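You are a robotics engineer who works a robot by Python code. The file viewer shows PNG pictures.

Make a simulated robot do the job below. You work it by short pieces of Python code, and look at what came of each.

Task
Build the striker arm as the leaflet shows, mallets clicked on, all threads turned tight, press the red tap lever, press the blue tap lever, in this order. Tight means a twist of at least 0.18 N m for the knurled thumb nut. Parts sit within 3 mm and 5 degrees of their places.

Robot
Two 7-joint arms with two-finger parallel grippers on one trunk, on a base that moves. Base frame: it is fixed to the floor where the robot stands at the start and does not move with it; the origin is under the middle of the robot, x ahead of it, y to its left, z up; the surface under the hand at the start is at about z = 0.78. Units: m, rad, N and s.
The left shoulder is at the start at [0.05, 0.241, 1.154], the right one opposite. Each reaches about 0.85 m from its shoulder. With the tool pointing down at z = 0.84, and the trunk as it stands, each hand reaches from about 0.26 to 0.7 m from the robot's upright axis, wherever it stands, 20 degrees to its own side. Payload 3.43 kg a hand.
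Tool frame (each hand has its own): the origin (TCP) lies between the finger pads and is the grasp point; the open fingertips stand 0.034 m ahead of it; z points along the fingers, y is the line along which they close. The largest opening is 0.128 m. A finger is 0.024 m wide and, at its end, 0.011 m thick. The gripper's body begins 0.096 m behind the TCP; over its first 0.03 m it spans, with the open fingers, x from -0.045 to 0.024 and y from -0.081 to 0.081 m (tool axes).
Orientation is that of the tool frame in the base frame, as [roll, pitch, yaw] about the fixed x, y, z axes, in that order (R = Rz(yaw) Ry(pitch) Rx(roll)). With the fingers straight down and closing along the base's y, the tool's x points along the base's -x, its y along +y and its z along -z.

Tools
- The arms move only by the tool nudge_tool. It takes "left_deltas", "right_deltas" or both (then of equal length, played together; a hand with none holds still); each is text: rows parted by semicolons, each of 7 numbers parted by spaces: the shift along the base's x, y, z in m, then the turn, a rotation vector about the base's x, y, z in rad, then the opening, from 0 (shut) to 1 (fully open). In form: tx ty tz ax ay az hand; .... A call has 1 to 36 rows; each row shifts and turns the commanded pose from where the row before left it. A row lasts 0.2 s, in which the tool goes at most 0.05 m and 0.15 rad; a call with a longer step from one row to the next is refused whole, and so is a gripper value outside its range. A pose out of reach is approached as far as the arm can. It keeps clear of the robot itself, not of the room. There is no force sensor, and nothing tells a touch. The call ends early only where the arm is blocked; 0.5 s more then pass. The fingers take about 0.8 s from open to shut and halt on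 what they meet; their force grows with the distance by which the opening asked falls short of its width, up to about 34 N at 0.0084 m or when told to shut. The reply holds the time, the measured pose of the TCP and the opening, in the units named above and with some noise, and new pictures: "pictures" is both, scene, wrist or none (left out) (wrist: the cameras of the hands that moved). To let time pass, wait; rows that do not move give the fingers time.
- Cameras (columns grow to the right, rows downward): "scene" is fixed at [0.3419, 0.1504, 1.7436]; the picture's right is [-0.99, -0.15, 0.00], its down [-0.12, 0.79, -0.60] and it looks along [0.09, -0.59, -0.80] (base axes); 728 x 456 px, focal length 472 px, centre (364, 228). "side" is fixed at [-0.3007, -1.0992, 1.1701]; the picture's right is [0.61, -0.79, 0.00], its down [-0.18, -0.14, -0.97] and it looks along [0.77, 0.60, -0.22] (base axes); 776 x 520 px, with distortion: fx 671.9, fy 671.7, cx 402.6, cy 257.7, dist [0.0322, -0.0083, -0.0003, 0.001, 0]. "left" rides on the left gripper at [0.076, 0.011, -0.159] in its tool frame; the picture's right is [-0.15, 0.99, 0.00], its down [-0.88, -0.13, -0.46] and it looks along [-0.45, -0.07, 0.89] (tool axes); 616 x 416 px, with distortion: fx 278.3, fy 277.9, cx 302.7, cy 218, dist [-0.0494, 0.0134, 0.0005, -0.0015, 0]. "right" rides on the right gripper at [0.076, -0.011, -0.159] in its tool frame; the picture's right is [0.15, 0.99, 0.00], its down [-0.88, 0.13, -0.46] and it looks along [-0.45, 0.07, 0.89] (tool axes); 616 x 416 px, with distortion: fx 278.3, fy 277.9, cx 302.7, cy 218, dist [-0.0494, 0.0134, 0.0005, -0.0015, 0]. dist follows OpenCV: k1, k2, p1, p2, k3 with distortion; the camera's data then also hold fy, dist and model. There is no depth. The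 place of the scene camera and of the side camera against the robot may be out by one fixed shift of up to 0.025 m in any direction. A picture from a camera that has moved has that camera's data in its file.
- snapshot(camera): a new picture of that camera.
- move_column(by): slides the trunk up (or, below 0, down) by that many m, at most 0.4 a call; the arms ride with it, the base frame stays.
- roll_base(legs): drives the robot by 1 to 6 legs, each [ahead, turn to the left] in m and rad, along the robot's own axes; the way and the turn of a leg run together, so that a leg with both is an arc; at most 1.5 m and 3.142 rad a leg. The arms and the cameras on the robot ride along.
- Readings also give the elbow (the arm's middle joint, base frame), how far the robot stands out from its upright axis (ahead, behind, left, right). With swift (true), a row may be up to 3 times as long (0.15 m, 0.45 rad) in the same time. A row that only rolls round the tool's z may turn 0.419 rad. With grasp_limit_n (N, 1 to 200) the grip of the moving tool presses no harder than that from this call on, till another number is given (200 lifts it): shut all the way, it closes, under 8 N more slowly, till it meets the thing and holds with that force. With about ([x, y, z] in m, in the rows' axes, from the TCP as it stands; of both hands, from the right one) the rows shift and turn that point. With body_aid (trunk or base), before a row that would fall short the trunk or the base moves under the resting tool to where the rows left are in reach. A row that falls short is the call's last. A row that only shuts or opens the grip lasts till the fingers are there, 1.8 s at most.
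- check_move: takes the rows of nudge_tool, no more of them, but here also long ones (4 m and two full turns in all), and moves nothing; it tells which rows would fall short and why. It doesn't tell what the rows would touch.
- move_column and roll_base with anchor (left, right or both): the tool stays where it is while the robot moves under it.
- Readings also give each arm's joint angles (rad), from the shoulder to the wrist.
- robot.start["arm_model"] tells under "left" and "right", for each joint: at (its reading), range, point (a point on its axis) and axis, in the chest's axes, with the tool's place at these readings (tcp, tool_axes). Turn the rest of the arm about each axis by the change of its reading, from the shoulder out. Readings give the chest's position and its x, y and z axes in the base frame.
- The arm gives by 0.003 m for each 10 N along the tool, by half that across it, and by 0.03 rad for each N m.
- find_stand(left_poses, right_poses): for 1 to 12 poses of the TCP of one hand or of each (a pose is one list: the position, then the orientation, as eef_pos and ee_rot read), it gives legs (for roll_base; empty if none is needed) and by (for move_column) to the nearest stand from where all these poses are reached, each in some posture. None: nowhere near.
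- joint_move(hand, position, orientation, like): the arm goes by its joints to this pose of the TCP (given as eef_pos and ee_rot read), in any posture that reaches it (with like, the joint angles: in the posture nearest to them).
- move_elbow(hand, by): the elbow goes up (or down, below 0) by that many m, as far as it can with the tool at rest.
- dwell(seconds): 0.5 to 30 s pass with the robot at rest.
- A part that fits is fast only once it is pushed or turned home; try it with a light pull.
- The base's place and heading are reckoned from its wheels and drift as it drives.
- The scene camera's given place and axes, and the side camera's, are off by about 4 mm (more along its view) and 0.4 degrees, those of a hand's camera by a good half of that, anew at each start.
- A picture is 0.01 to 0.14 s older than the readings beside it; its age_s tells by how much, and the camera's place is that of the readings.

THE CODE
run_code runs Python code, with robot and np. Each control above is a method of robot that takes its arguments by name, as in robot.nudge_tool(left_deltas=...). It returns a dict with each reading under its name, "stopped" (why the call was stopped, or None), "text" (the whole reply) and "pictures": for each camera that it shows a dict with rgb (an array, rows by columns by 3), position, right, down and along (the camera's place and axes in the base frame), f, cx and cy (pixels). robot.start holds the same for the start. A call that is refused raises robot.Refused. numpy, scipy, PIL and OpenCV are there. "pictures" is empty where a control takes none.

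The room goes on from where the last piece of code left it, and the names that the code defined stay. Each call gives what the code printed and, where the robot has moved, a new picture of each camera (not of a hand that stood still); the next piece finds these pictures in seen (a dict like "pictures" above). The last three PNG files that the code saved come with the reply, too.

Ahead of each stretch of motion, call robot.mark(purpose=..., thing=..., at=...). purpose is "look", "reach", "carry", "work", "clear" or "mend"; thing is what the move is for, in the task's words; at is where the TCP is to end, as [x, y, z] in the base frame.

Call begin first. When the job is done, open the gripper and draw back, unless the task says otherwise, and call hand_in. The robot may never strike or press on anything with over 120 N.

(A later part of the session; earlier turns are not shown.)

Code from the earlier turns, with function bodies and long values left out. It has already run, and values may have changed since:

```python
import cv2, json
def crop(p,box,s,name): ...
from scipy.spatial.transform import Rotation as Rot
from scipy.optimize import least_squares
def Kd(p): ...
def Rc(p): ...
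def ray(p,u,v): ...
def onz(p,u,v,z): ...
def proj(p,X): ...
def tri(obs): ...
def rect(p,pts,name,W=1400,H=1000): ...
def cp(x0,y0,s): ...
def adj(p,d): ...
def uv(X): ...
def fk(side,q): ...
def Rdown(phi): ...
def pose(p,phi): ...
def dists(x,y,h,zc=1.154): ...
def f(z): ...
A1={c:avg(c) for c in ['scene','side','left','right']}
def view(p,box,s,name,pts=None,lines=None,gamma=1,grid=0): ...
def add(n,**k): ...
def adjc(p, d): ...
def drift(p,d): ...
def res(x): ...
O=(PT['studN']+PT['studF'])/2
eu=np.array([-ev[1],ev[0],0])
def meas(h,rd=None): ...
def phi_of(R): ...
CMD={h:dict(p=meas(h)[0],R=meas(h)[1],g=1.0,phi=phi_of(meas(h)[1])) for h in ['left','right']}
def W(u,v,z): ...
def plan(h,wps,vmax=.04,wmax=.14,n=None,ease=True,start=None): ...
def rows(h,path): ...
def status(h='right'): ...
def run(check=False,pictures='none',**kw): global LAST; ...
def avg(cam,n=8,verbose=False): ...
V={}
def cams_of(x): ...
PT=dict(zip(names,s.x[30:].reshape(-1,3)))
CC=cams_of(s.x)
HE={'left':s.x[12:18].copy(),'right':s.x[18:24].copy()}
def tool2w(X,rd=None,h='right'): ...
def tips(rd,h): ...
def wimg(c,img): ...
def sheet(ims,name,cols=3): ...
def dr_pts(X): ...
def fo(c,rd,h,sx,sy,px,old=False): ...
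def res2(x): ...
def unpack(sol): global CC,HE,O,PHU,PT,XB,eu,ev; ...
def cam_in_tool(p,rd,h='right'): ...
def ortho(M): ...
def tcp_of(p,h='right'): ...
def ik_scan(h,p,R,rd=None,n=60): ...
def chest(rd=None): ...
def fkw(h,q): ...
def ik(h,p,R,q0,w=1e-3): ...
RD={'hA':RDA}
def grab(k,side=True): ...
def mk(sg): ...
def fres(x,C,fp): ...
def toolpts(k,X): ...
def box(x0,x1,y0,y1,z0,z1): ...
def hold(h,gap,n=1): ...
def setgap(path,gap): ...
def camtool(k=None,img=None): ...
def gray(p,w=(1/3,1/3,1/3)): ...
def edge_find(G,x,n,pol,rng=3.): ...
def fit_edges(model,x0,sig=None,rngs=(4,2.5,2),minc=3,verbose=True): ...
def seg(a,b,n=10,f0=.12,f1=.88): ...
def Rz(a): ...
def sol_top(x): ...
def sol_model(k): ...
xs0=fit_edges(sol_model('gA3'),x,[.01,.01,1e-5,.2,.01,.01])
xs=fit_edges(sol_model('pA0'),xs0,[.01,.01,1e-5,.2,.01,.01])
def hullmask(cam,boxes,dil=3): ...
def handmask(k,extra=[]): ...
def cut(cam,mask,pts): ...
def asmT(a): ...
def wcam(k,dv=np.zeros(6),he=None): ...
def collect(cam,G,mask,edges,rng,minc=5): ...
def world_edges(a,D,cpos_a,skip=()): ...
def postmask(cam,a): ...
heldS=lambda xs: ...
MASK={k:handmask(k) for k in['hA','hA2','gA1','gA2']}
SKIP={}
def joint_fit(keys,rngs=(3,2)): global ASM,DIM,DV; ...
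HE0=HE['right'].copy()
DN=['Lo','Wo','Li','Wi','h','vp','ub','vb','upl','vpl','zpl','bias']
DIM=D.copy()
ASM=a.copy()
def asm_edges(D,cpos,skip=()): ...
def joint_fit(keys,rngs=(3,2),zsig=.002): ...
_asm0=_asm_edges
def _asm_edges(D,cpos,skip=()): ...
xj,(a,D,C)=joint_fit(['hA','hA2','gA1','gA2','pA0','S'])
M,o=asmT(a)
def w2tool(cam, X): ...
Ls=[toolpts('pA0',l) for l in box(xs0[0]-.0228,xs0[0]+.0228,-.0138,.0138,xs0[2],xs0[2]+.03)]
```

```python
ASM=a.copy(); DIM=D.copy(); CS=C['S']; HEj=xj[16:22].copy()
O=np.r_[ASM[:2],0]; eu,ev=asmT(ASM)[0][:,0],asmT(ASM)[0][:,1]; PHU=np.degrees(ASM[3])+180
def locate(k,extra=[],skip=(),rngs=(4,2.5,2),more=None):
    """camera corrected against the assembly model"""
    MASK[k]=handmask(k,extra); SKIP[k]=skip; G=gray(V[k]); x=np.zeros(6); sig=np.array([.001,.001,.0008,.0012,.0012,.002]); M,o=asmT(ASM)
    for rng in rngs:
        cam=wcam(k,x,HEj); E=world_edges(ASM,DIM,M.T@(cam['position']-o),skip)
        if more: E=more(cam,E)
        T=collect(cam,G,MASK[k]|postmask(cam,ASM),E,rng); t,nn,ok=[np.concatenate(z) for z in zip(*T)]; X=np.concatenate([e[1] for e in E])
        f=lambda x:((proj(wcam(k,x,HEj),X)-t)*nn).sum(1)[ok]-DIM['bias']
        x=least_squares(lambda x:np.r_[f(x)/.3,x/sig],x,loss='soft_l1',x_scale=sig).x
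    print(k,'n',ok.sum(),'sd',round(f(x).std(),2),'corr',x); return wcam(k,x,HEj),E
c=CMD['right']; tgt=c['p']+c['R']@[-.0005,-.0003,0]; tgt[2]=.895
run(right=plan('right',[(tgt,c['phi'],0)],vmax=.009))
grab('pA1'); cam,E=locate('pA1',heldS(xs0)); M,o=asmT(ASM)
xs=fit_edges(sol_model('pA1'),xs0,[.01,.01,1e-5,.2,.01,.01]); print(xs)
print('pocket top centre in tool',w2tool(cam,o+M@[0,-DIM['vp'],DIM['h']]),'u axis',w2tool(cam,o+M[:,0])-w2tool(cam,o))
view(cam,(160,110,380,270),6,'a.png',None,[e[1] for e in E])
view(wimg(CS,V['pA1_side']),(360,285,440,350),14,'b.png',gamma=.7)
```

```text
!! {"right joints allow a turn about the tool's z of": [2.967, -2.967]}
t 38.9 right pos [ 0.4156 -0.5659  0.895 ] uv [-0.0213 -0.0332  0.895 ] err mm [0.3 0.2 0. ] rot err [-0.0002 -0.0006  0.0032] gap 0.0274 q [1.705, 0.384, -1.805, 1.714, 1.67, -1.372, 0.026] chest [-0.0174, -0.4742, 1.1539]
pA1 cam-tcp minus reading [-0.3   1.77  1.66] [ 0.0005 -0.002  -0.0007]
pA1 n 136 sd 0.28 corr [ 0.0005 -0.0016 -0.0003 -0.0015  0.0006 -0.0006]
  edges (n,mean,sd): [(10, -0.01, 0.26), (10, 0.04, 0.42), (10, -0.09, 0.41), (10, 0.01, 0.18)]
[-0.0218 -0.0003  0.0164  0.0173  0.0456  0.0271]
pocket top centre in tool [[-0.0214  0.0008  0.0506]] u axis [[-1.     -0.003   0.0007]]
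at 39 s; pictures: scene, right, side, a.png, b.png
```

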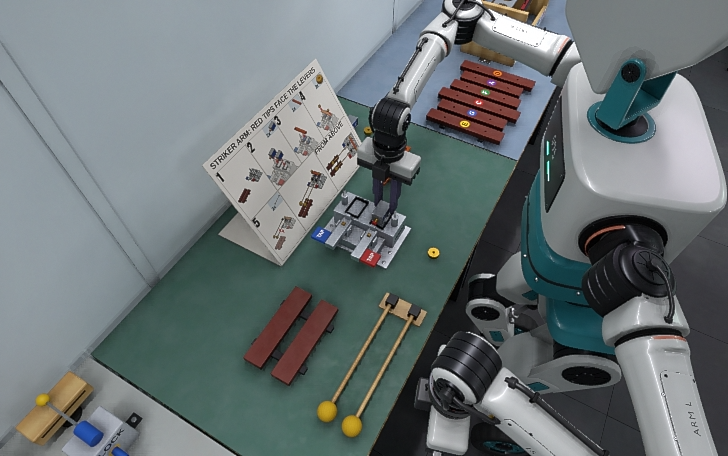

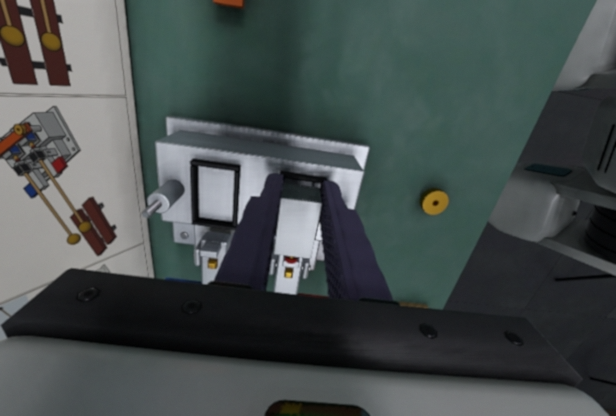

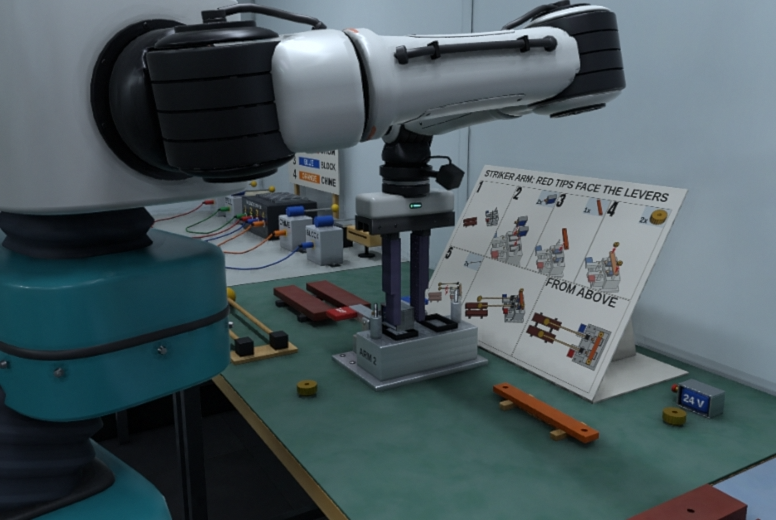

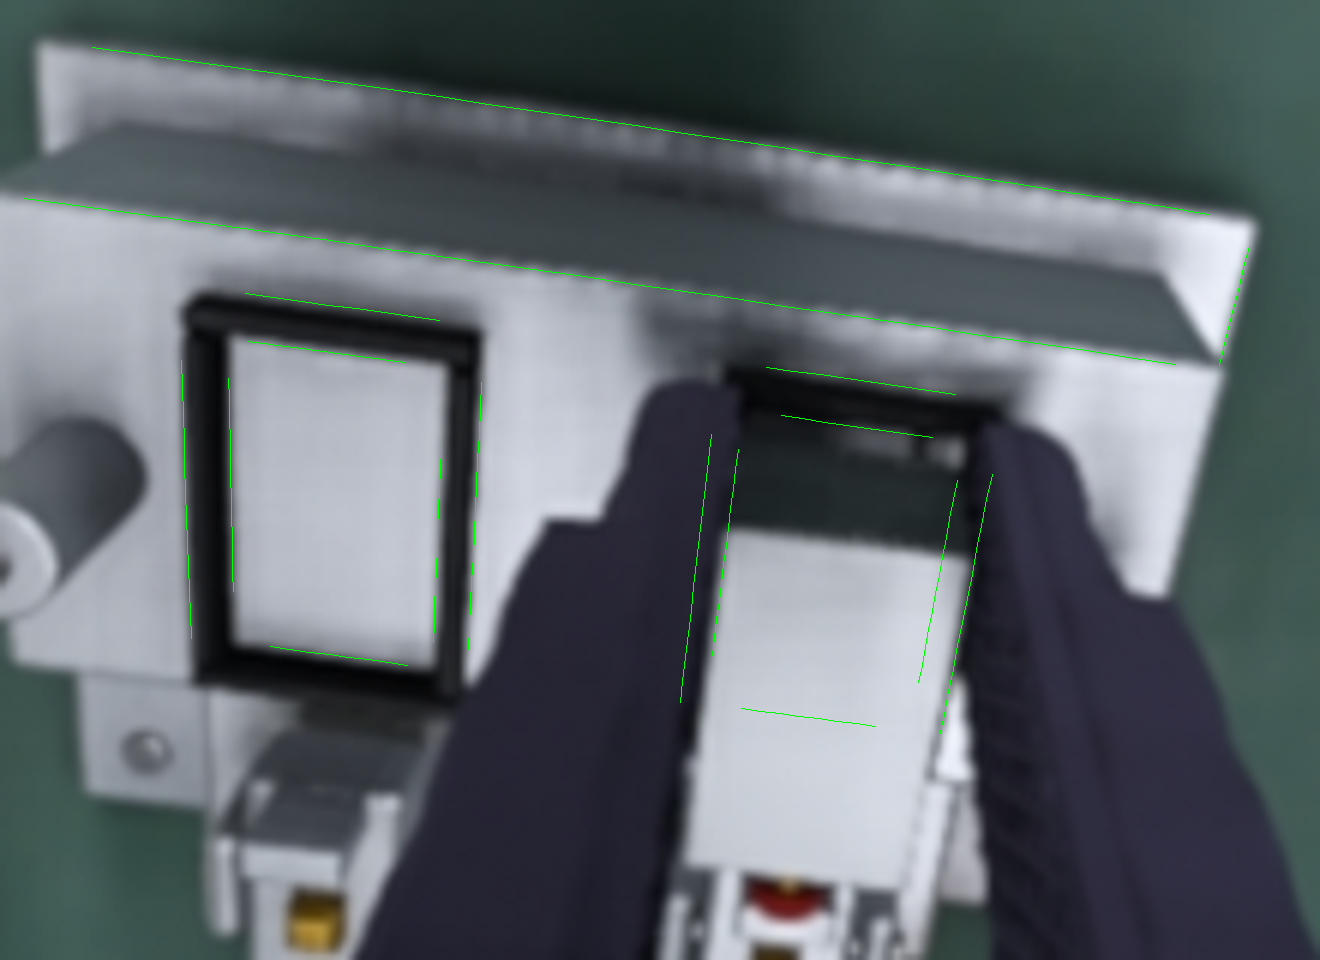

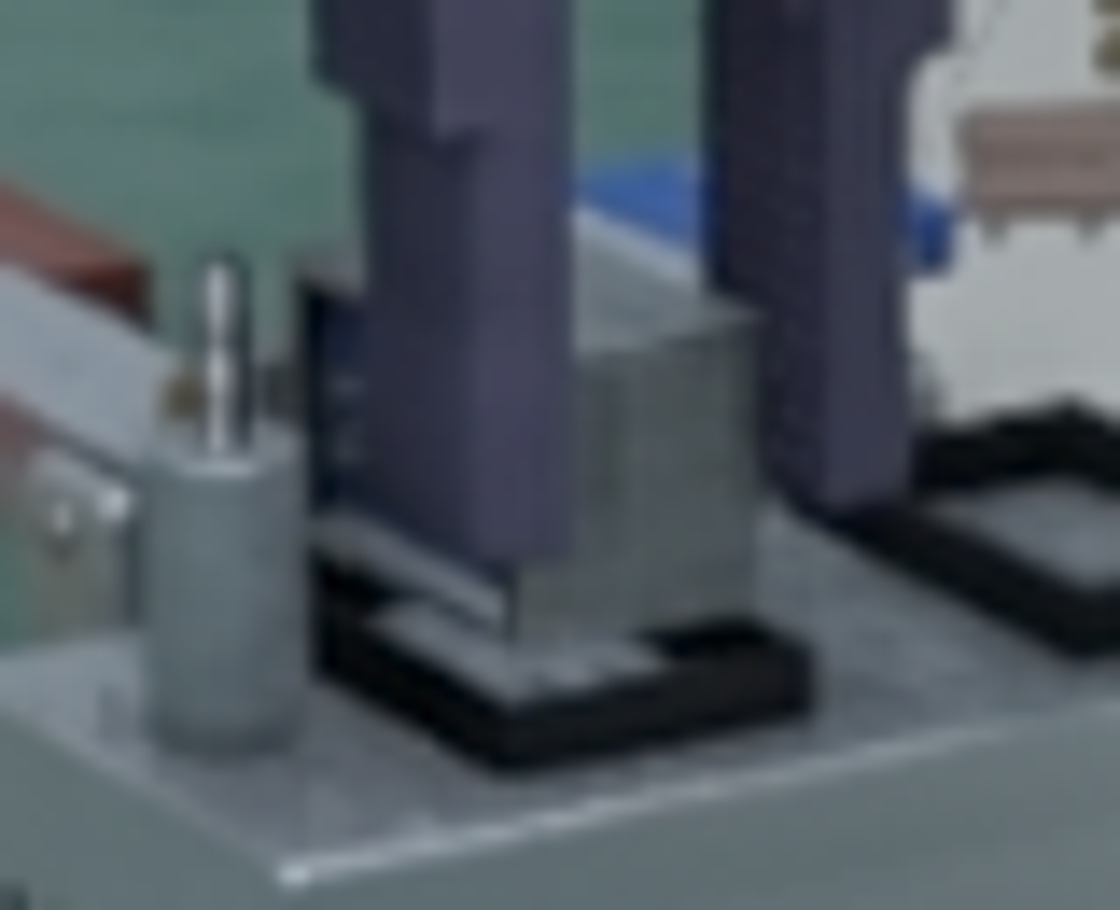

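```python
c=CMD['right']; p0=c['p']+c['R']@[.0005,.0007,0]
path=[(p0-[0,0,dz],c['phi'],0) for dz in(.0005,.002,.0045,.007,.0095,.0115)]
run(right=path)
grab('pA2'); cam,E=locate('pA2',heldS(xs0))
xs=fit_edges(sol_model('pA2'),xs0,[.01,.01,1e-5,.2,.01,.01]); print(xs)
print('pocket top centre in tool',w2tool(cam,o+M@[0,-DIM['vp'],DIM['h']]))
view(cam,(160,110,380,280),6,'a.png',None,[e[1] for e in E])
view(wimg(CS,V['pA2_side']),(360,285,440,350),14,'b.png',gamma=.7)
```

```text
!! {"right joints allow a turn about the tool's z of": [2.967, -2.967]}
t 40.3 right pos [ 0.4147 -0.5669  0.8851] uv [-0.0226 -0.0337  0.8851] err mm [ 0.3 -0.5  1.6] rot err [ 0.0035 -0.002   0.0002] gap 0.0274 q [1.684, 0.386, -1.815, 1.716, 1.648, -1.354, 0.03] chest [-0.0177, -0.4742, 1.154]
pA2 cam-tcp minus reading [0.32 1.87 0.59] [-0.0001 -0.0002  0.0027]
pA2 n 128 sd 0.3 corr [-0.0002 -0.0009 -0.     -0.0028  0.0006 -0.0013]
  edges (n,mean,sd): [(10, -0.0, 0.23), (10, -0.07, 0.35), (10, -0.01, 0.17), (10, -0.0, 0.1)]
[-0.0219 -0.0001  0.0164  0.0149  0.0458  0.0275]
pocket top centre in tool [[-0.0221  0.0001  0.0399]]
at 40 s; pictures: scene, right, side, a.png, b.png
```

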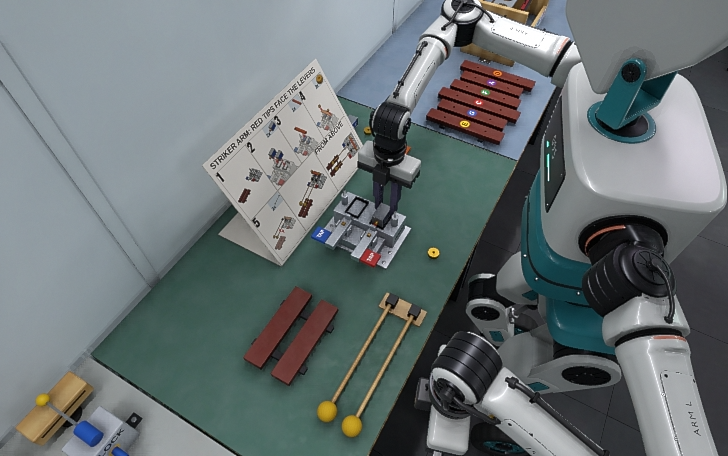

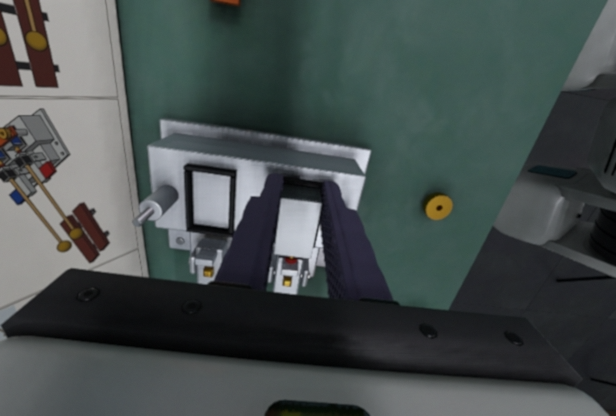

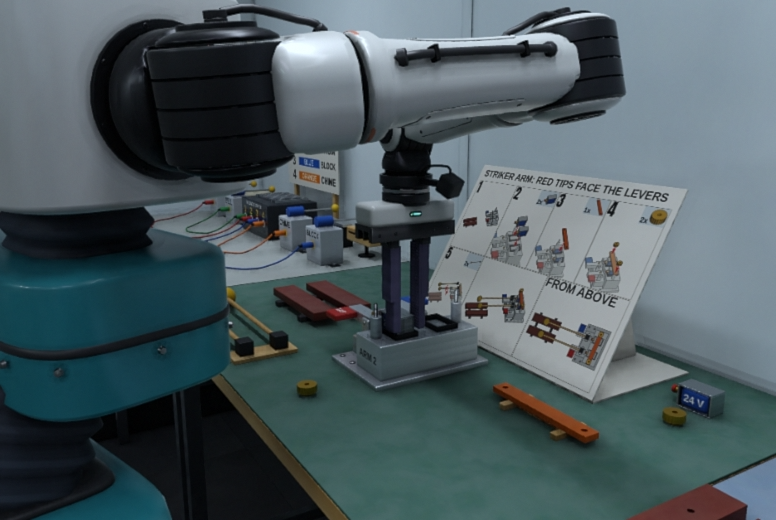

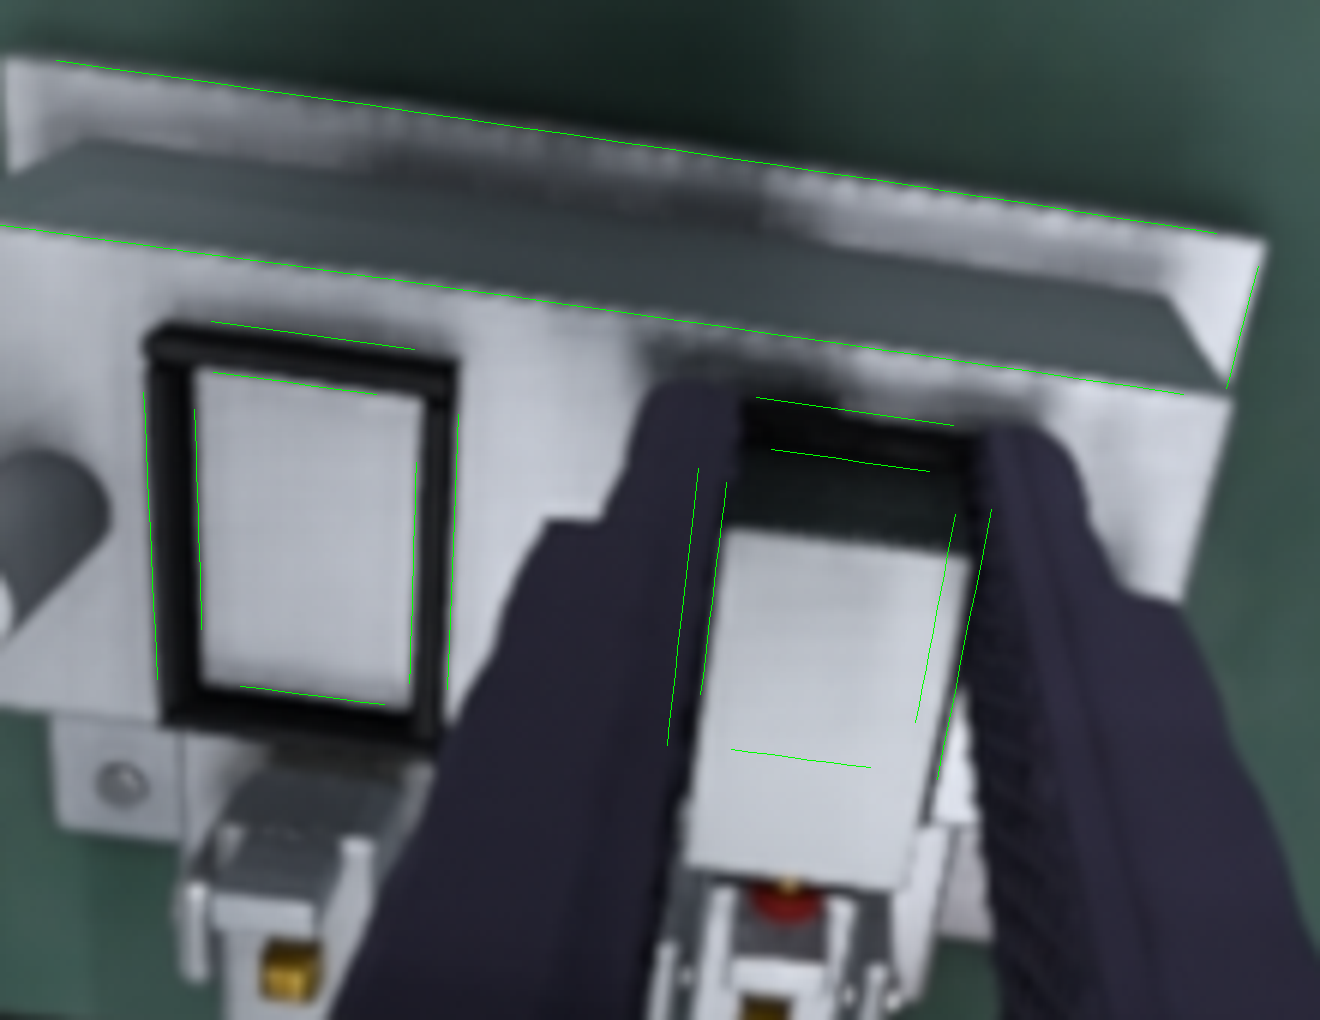

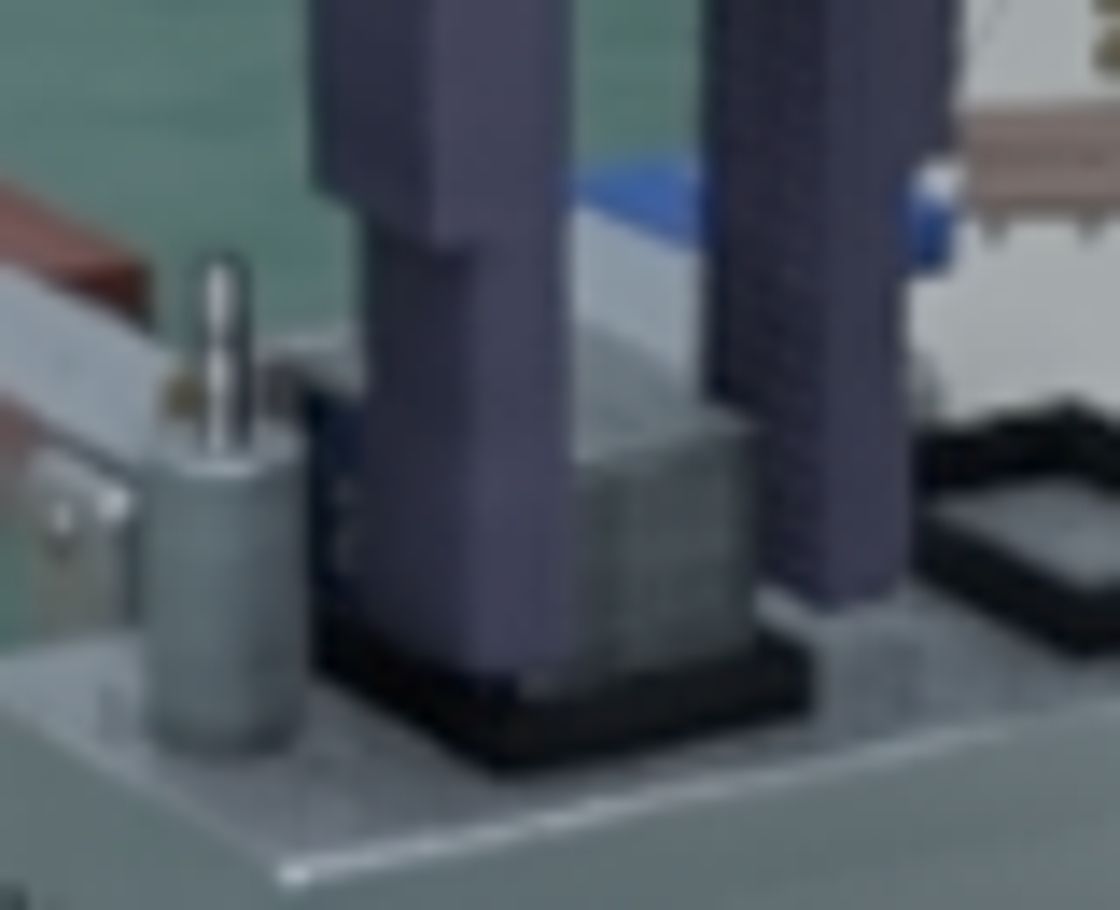

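```python
print([uv(onz(CC['scene0'],*q_,.7815)) for q_ in[(92,357),(337,93),(180,262)]])
cB=np.mean([PT['solB_'+i] for i in ('NR','NF','FR','FF')],0); print(uv(cB))
c=CMD['right']; p0=c['p'].copy()
robot.mark(purpose='clear',thing='solenoid',at=list(map(float,p0-eu*.006+[0,0,.045])))
run(right=[(p0+[0,0,.001],c['phi'],.036/.128)])
hov=cB-eu*.0225; hov[2]=.865
path=[(p0+[0,0,dz]-eu*du,c['phi'],.036/.128) for dz,du in[(.005,0),(.013,.001),(.023,.003),(.036,.008)]]
st=dict(p=path[-1][0],phi=c['phi'],g=.036/.128)
path+=setgap(plan('right',[(W(-.07,-.025,.94),PHU,.046),(W(-.27,.09,.935),PHU,.046),(hov+[0,0,.025]-ev*.012,PHU,.046),(hov,PHU,.046)],vmax=.035,start=st),.046)
run(check=True,right=path)
robot.mark(purpose='reach',thing='second solenoid',at=[float(hov[0]),float(hov[1]),.827])
run(right=path)
p=grab('gB0')
t,R=tcp_of(V['gB0']); c0=R.T@(np.r_[cB[:2],.8105]-t)
x=fit_edges(sol_model('gB0'),np.r_[c0,0,.0458,.0277],[.01,.01,1e-5,.2,.01,.01],rngs=(5,3,2)); print(x,'world',t+R@x[:3])
view(camtool('gB0'),(230,130,390,270),7,'a.png',None,[sol_top(x)[[0,1,2,3,0]]])
view(V['gB0_side'],(340,280,490,400),8,'b.png',gamma=.7)
```

```text
[array([0.577 , 0.3402, 0.7815]), array([-0.4202,  0.3482,  0.7815]), array([0.3094, 0.3426, 0.7815])]
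[-0.2971  0.2286  0.8102]
!! {"right joints allow a turn about the tool's z of": [2.967, -2.967]}
t 41.0 right pos [ 0.4146 -0.5669  0.8849] uv [-0.0226 -0.0338  0.8849] err mm [ 0.2 -0.5  0.4] rot err [0.0047 0.001  0.0032] gap 0.0366 q [1.684, 0.387, -1.813, 1.717, 1.649, -1.354, 0.028] chest [-0.0175, -0.4741, 1.1539]
19 rows: every row is in reach
!! {"right joints allow a turn about the tool's z of": [4.189, -1.745]}
t 45.2 right pos [ 0.5508 -0.9384  0.8659] uv [-0.3201  0.2271  0.8659] err mm [-1.6  0.1  0.9] rot err [ 0.0021 -0.0002  0.0004] gap 0.0464 q [1.571, 0.674, -1.808, 0.749, 1.749, -1.408, -1.213] chest [-0.0187, -0.4746, 1.1517]
gB0 cam-tcp minus reading [-0.46  1.95 -0.34] [ 0.0012 -0.0005 -0.0015]
  edges (n,mean,sd): [(10, -0.0, 0.08), (10, -0.0, 0.04), (10, -0.0, 0.09), (10, -0.0, 0.05)]
[-0.0213 -0.0007  0.0551 -0.0368  0.0458  0.0278] world [ 0.5587 -0.9167  0.8105]
at 45 s; pictures: scene, right, side, a.png, b.png
```

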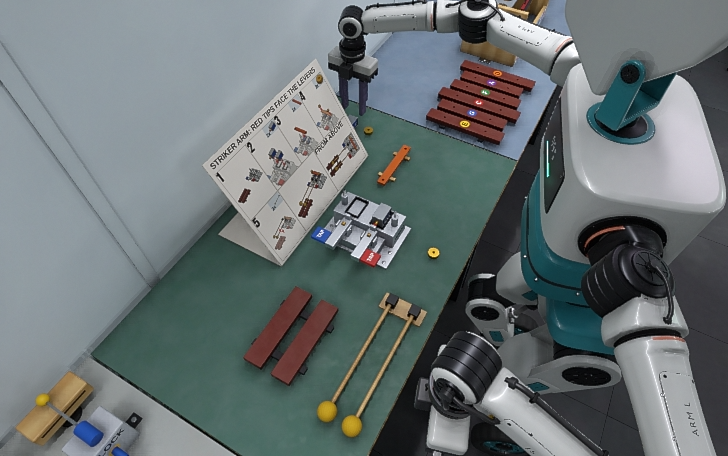

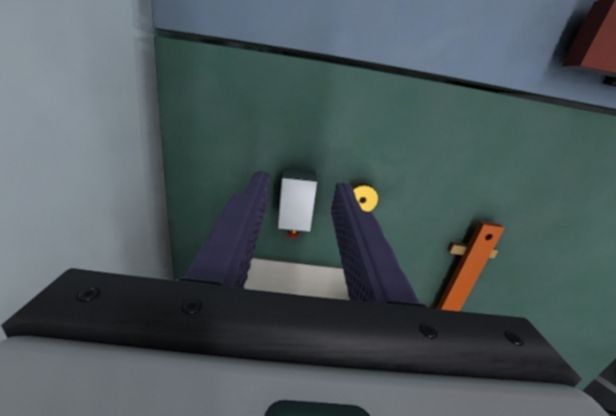

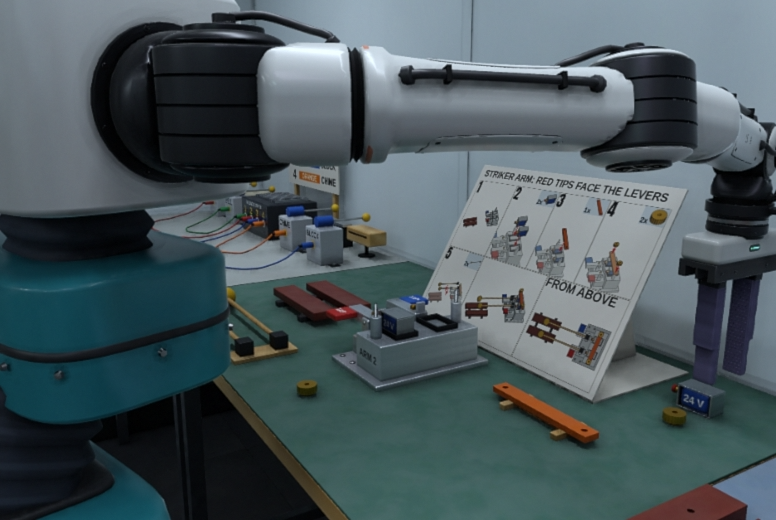

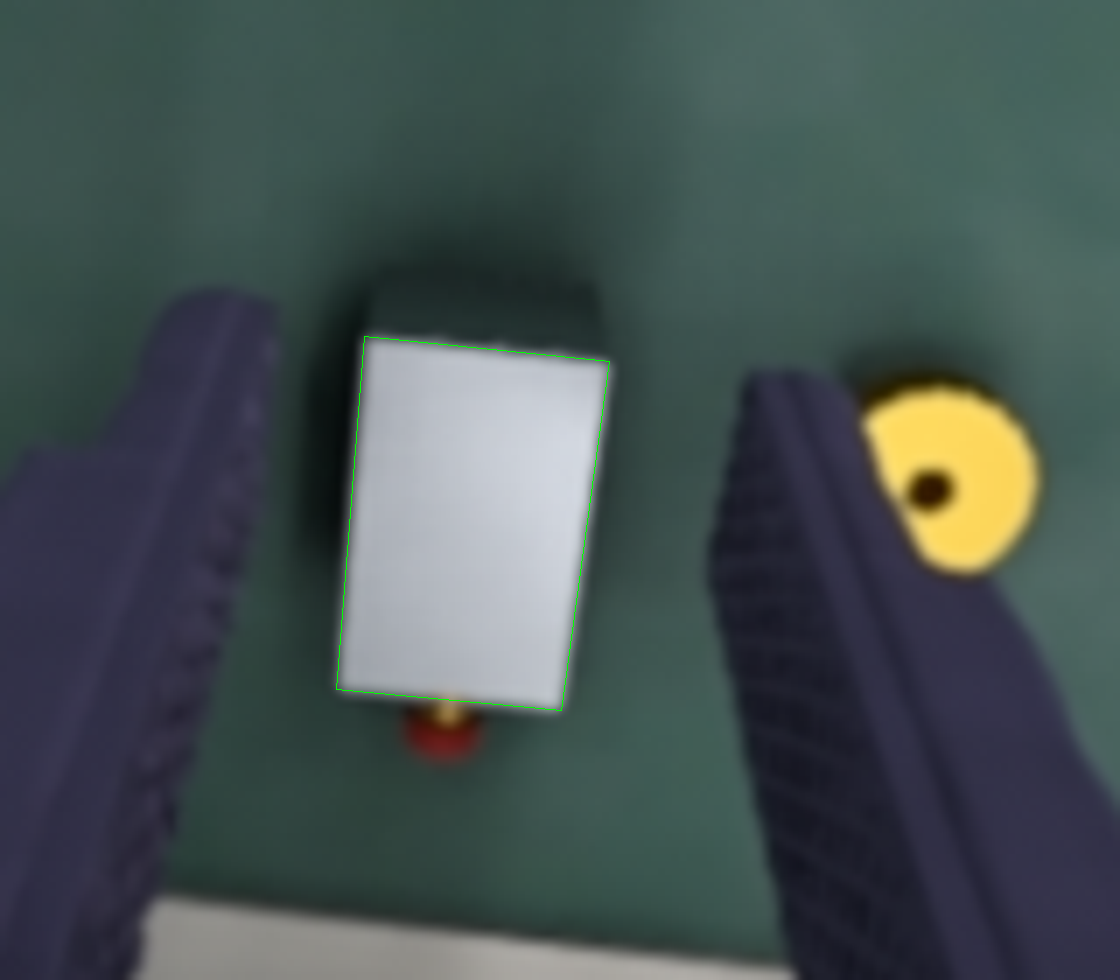

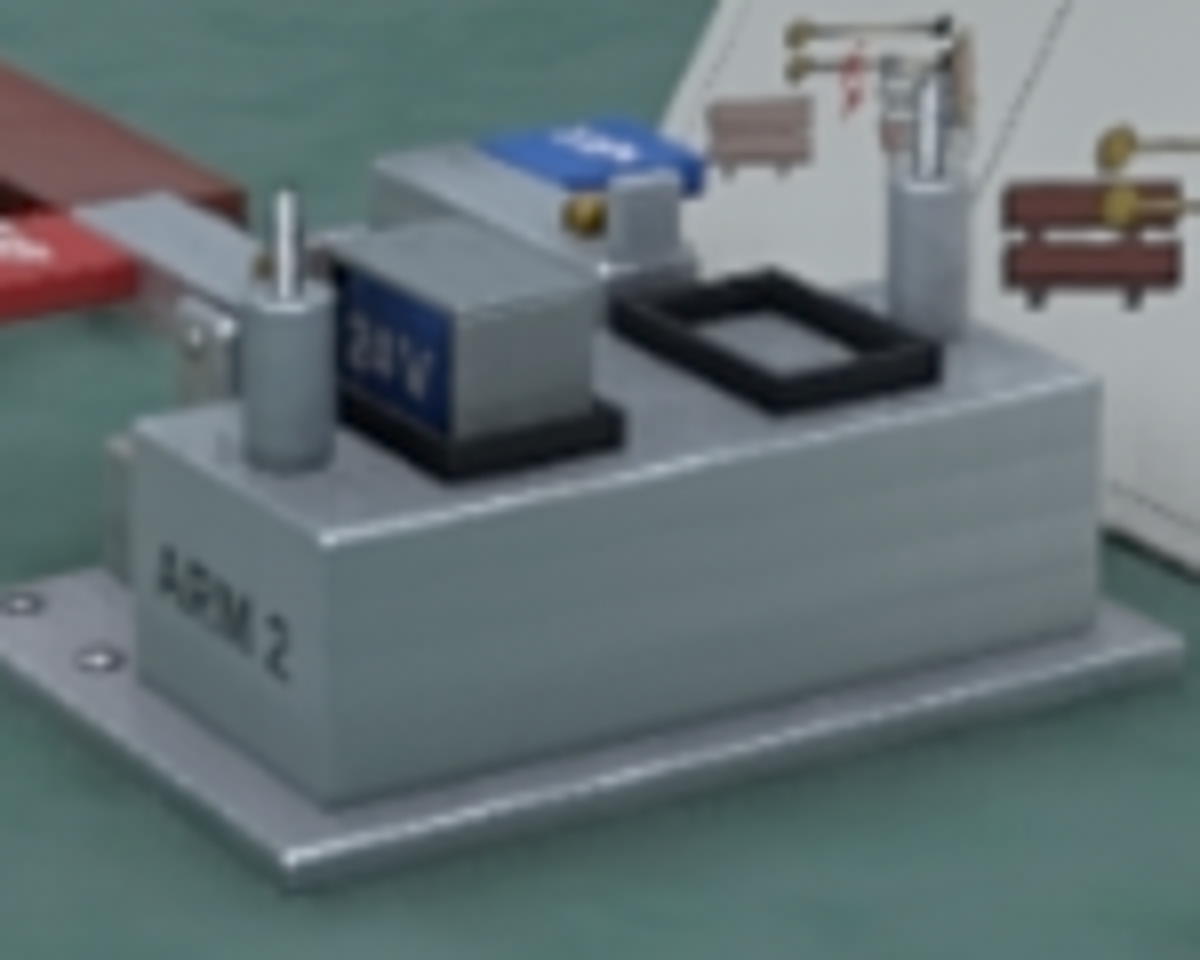

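```python
c=CMD['right']; off=x[:3]+Rz(x[3])@[.0222,0,0]; g=c['p']+c['R']@[off[0],off[1],0]; g[2]=.8265; ph=c['phi']-np.degrees(x[3])
run(right=plan('right',[(g,ph,.046)],vmax=.008))
grab('gB1',False)
t,R=tcp_of(V['gB1']); x=fit_edges(sol_model('gB1'),[-.0222,0,t[2]-.8105,0,.0458,.0277],[.01,.01,1e-5,.2,.01,.01]); print(x)
if abs(x[1])<.002 and abs(x[0]+.0222)<.002:
    run(right=hold('right',0)); p=grab('gB2')
    xs0=fit_edges(sol_model('gB2'),[-.0222,0,x[2],0,.0457,.0277],[.01,.01,.002,.2,1e-5,1e-5]); print(xs0)
    view(camtool('gB2'),(255,160,355,270),8,'a.png',None,[sol_top(xs0)[[0,1,2,3,0]]])
```

```text
!! {"right joints allow a turn about the tool's z of": [4.363, -1.571]}
t 46.9 right pos [ 0.5528 -0.9415  0.8276] uv [-0.3222  0.2301  0.8276] err mm [-0.7 -1.6  1.1] rot err [ 0.0014 -0.0022 -0.0044] gap 0.0464 q [1.485, 0.641, -1.787, 0.675, 1.74, -1.349, -1.285] chest [-0.0188, -0.4747, 1.1517]
gB1 cam-tcp minus reading [ 0.33  1.77 -1.13] [0.0006 0.0006 0.0004]
  edges (n,mean,sd): [(10, 0.0, 0.04), (10, 0.0, 0.09), (10, 0.0, 0.11), (10, -0.0, 0.06)]
[-0.0228  0.0004  0.016   0.0014  0.0457  0.0277]
!! {"right joints allow a turn about the tool's z of": [4.363, -1.571]}
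t 47.7 right pos [ 0.5529 -0.9414  0.8276] uv [-0.3221  0.2301  0.8276] err mm [-0.6 -1.5  1.1] rot err [ 0.0033 -0.0028 -0.0024] gap 0.0275 q [1.485, 0.642, -1.787, 0.677, 1.74, -1.349, -1.285] chest [-0.0188, -0.4747, 1.1517]
gB2 cam-tcp minus reading [ 0.29  1.73 -0.98] [-0.0009  0.0001 -0.0013]
  edges (n,mean,sd): [(10, 0.03, 0.07), (10, -0.07, 0.12), (10, 0.06, 0.15), (10, -0.05, 0.07)]
[-0.0231  0.0002  0.0167 -0.0001  0.0457  0.0277]
at 48 s; pictures: scene, right, side, a.png
```

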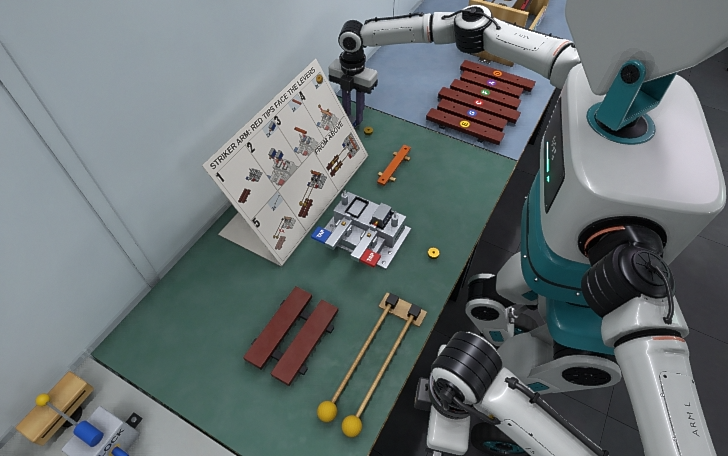

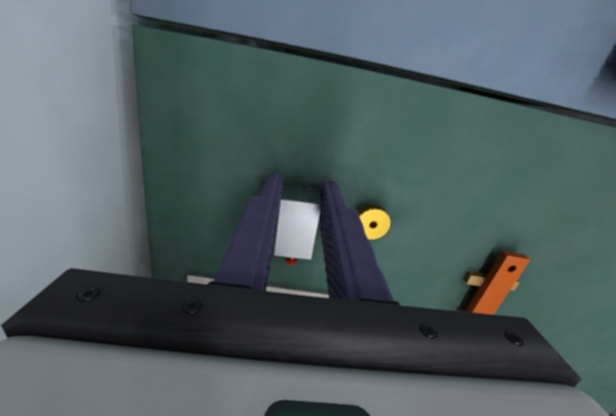

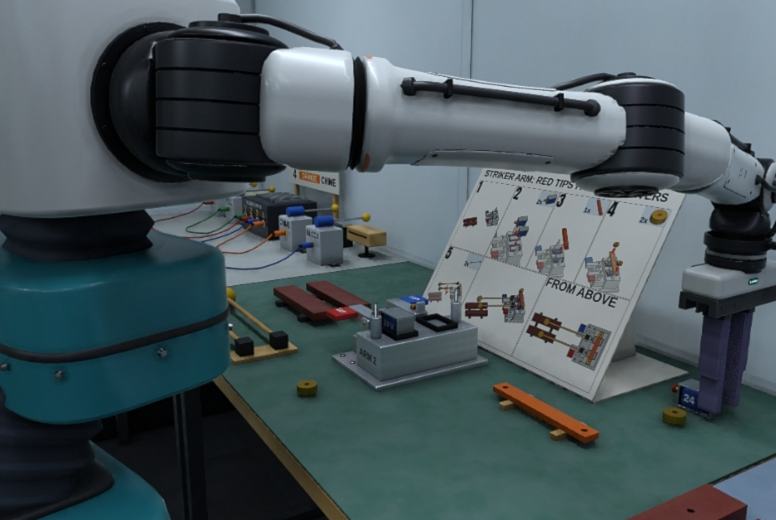

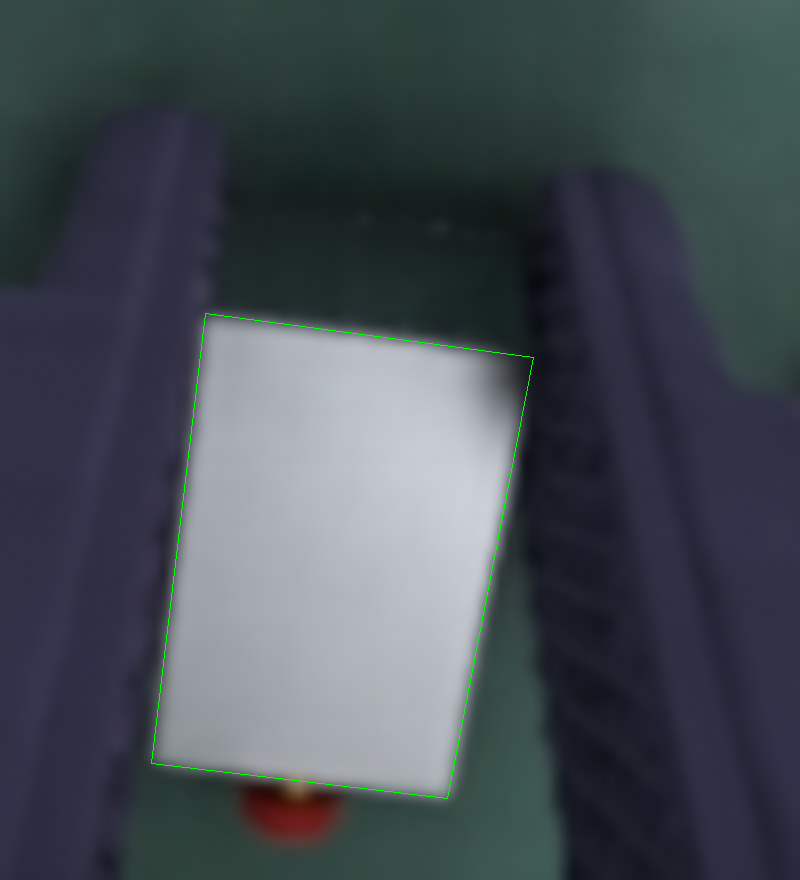

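```python
xs0=np.array([-.0229,.0002,.0163,0,.0457,.0277])
c=CMD['right']; tgt=W(-.0229,.034,.94)
robot.mark(purpose='carry',thing='second solenoid',at=list(map(float,W(-.0229,.034,.885))))
path=plan('right',[(c['p']+[0,0,.04]-ev*.003,c['phi'],0),(W(-.315,.14,.915),PHU,0),(W(-.23,.06,.945),PHU,0),(W(-.06,.034,.948),PHU,0),(tgt,PHU,0)],vmax=.032)
print(len(path)); run(right=path)
grab('pB0'); cam,E=locate('pB0',heldS(xs0),skip=('N',))
xs=fit_edges(sol_model('pB0'),xs0,[.01,.01,1e-5,.2,.01,.01]); print(xs)
pk=w2tool(cam,o+M@[0,DIM['vp'],DIM['h']])[0]; print('pocket top centre in tool',pk,'u axis',w2tool(cam,o+M[:,0])-w2tool(cam,o))
view(cam,(230,110,450,280),6,'a.png',None,[e[1] for e in E])
```

```text
17
!! {"right joints allow a turn about the tool's z of": [3.491, -2.793]}
t 51.6 right pos [ 0.4782 -0.5924  0.94  ] uv [-0.0235  0.0347  0.94  ] err mm [ 0.5 -0.8  0. ] rot err [-0.0011 -0.0002 -0.0016] gap 0.0275 q [1.761, 0.363, -1.768, 1.461, 1.761, -1.464, -0.204] chest [-0.0181, -0.4746, 1.152]
pB0 cam-tcp minus reading [-1.2   0.81 -0.91] [-0.0015  0.001   0.0006]
pB0 n 75 sd 0.2 corr [ 0.0003  0.0007  0.0009 -0.0016  0.0001 -0.    ]
  edges (n,mean,sd): [(10, -0.03, 0.25), (8, 0.06, 0.77), (8, -0.0, 0.17), (10, 0.13, 0.58)]
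[-0.0229 -0.0003  0.0163  0.0159  0.0456  0.0273]
pocket top centre in tool [-0.023  -0.0005  0.0942] u axis [[-1.      0.0022 -0.0032]]
at 52 s; pictures: scene, right, side, a.png
```

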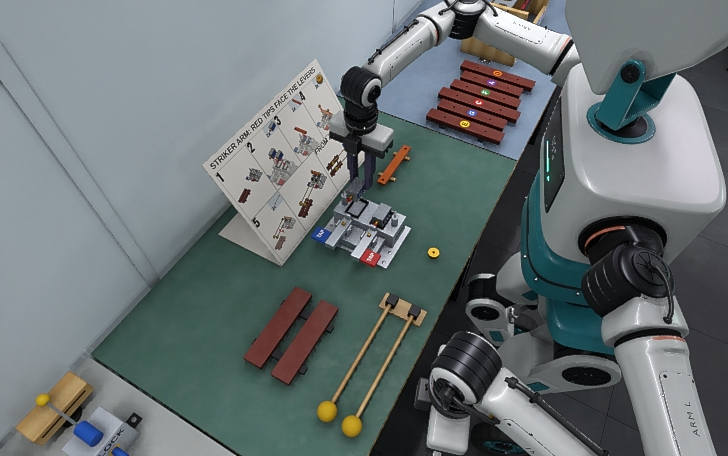

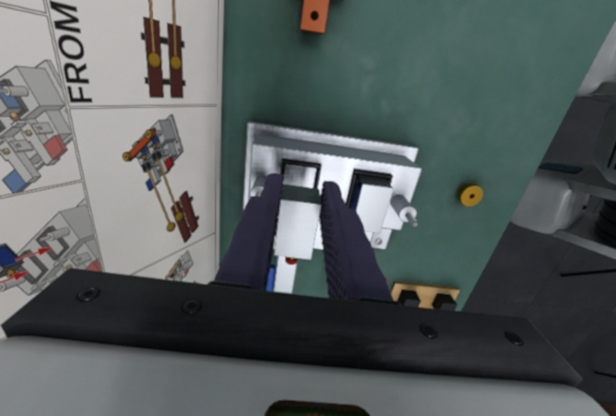

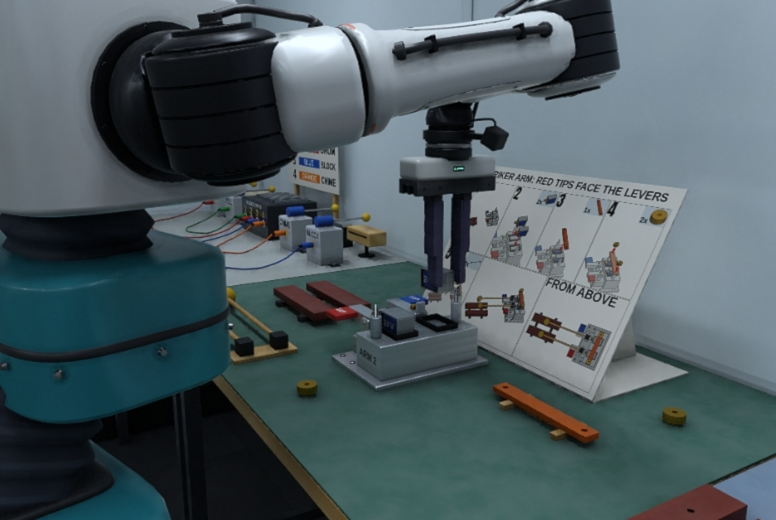

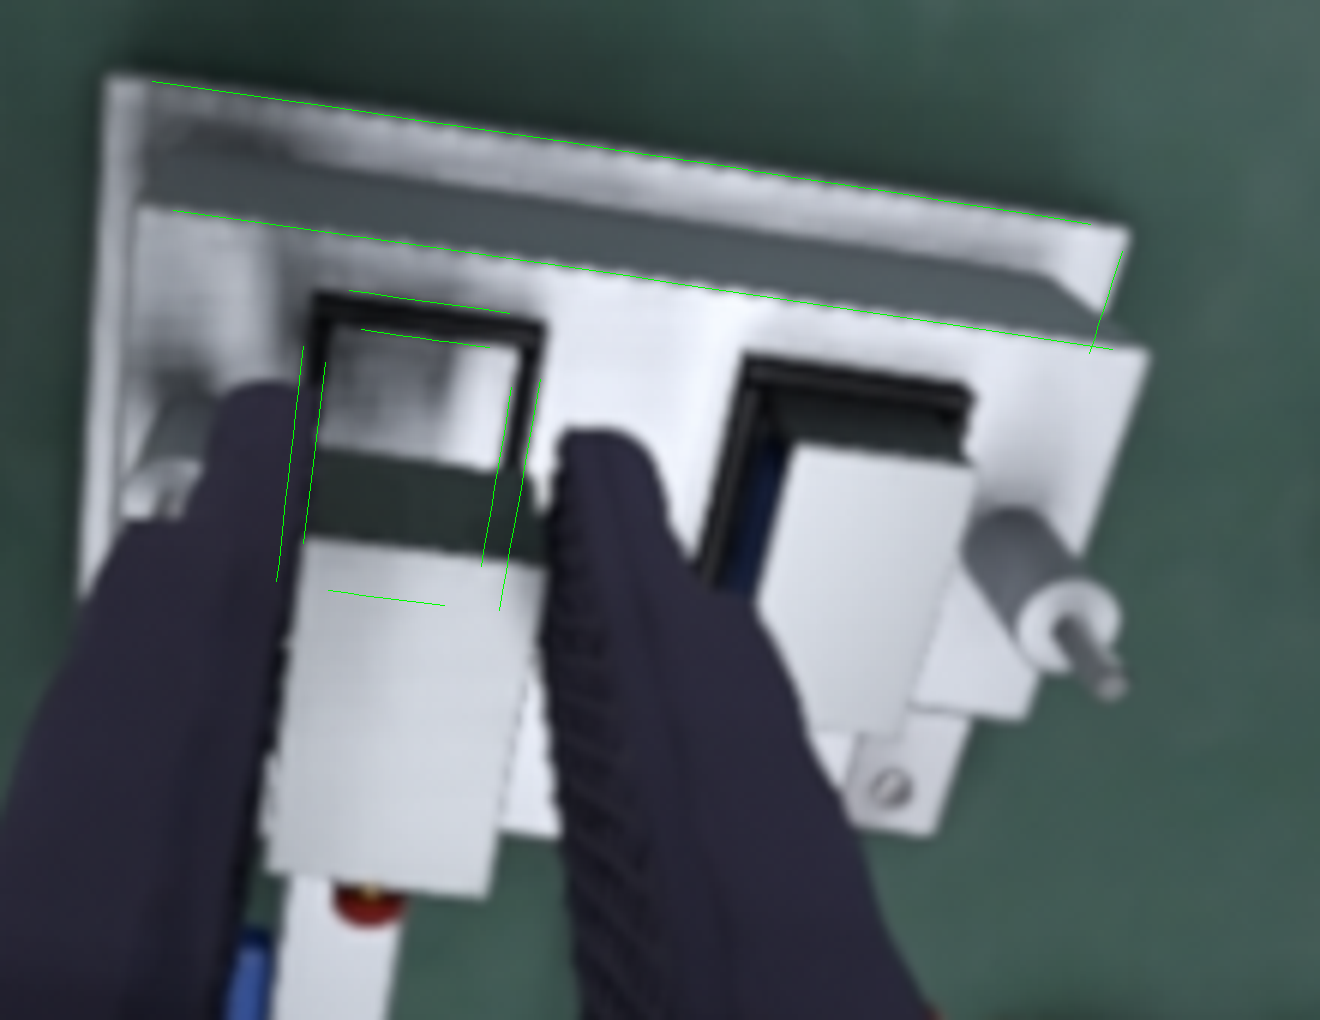

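```python
c=CMD['right']; tgt=c['p']+c['R']@[0,-.0003,0]; tgt[2]=.895
run(right=plan('right',[(tgt,c['phi'],0)],vmax=.009))
grab('pB1'); cam,E=locate('pB1',heldS(xs0),skip=('N',))
pk=w2tool(cam,o+M@[0,DIM['vp'],DIM['h']])[0]; print('pocket top centre in tool',pk)
view(cam,(230,110,450,280),6,'a.png',None,[e[1] for e in E])
dd=pk[:2]-xs0[:2]
if np.abs(dd).max()<.002:
    c=CMD['right']; p0=c['p']+c['R']@[dd[0],dd[1],0]; tot=pk[2]-.0463+.0073
    run(right=[(p0-[0,0,tot*f],c['phi'],0) for f in(.04,.17,.39,.61,.83,1)])
    grab('pB2'); cam,E=locate('pB2',heldS(xs0),skip=('N',))
    print('pocket top centre in tool',w2tool(cam,o+M@[0,DIM['vp'],DIM['h']]))
    view(wimg(CS,V['pB2_side']),(395,275,475,340),14,'b.png',gamma=.7)
```

```text
!! {"right joints allow a turn about the tool's z of": [3.491, -2.793]}
t 53.2 right pos [ 0.4788 -0.5918  0.8962] uv [-0.0227  0.0351  0.8962] err mm [ 0.8 -0.1  1.2] rot err [-0.0011 -0.0002 -0.0016] gap 0.0275 q [1.682, 0.361, -1.796, 1.463, 1.695, -1.4, -0.195] chest [-0.0181, -0.4746, 1.152]
pB1 cam-tcp minus reading [-1.16  1.77 -0.71] [ 0.0007 -0.0007  0.001 ]
pB1 n 60 sd 0.26 corr [-0.0002 -0.0005  0.0009 -0.0052  0.001  -0.0009]
pocket top centre in tool [-0.0232 -0.0003  0.0503]
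!! {"right joints allow a turn about the tool's z of": [3.491, -2.793]}
t 54.6 right pos [ 0.4789 -0.5937  0.8858] uv [-0.0244  0.0358  0.8858] err mm [ 0.3 -2.   2.1] rot err [-0.0007  0.0009 -0.0016] gap 0.0275 q [1.662, 0.356, -1.801, 1.452, 1.682, -1.388, -0.201] chest [-0.0185, -0.4746, 1.152]
pB2 cam-tcp minus reading [-1.25  1.47  0.89] [-0.0002  0.0019 -0.0004]
pB2 n 59 sd 0.29 corr [ 0.0013  0.0002  0.0005 -0.0023  0.0003  0.0001]
pocket top centre in tool [[-0.0234  0.0013  0.0413]]
at 55 s; pictures: scene, right, side, a.png, b.png
```

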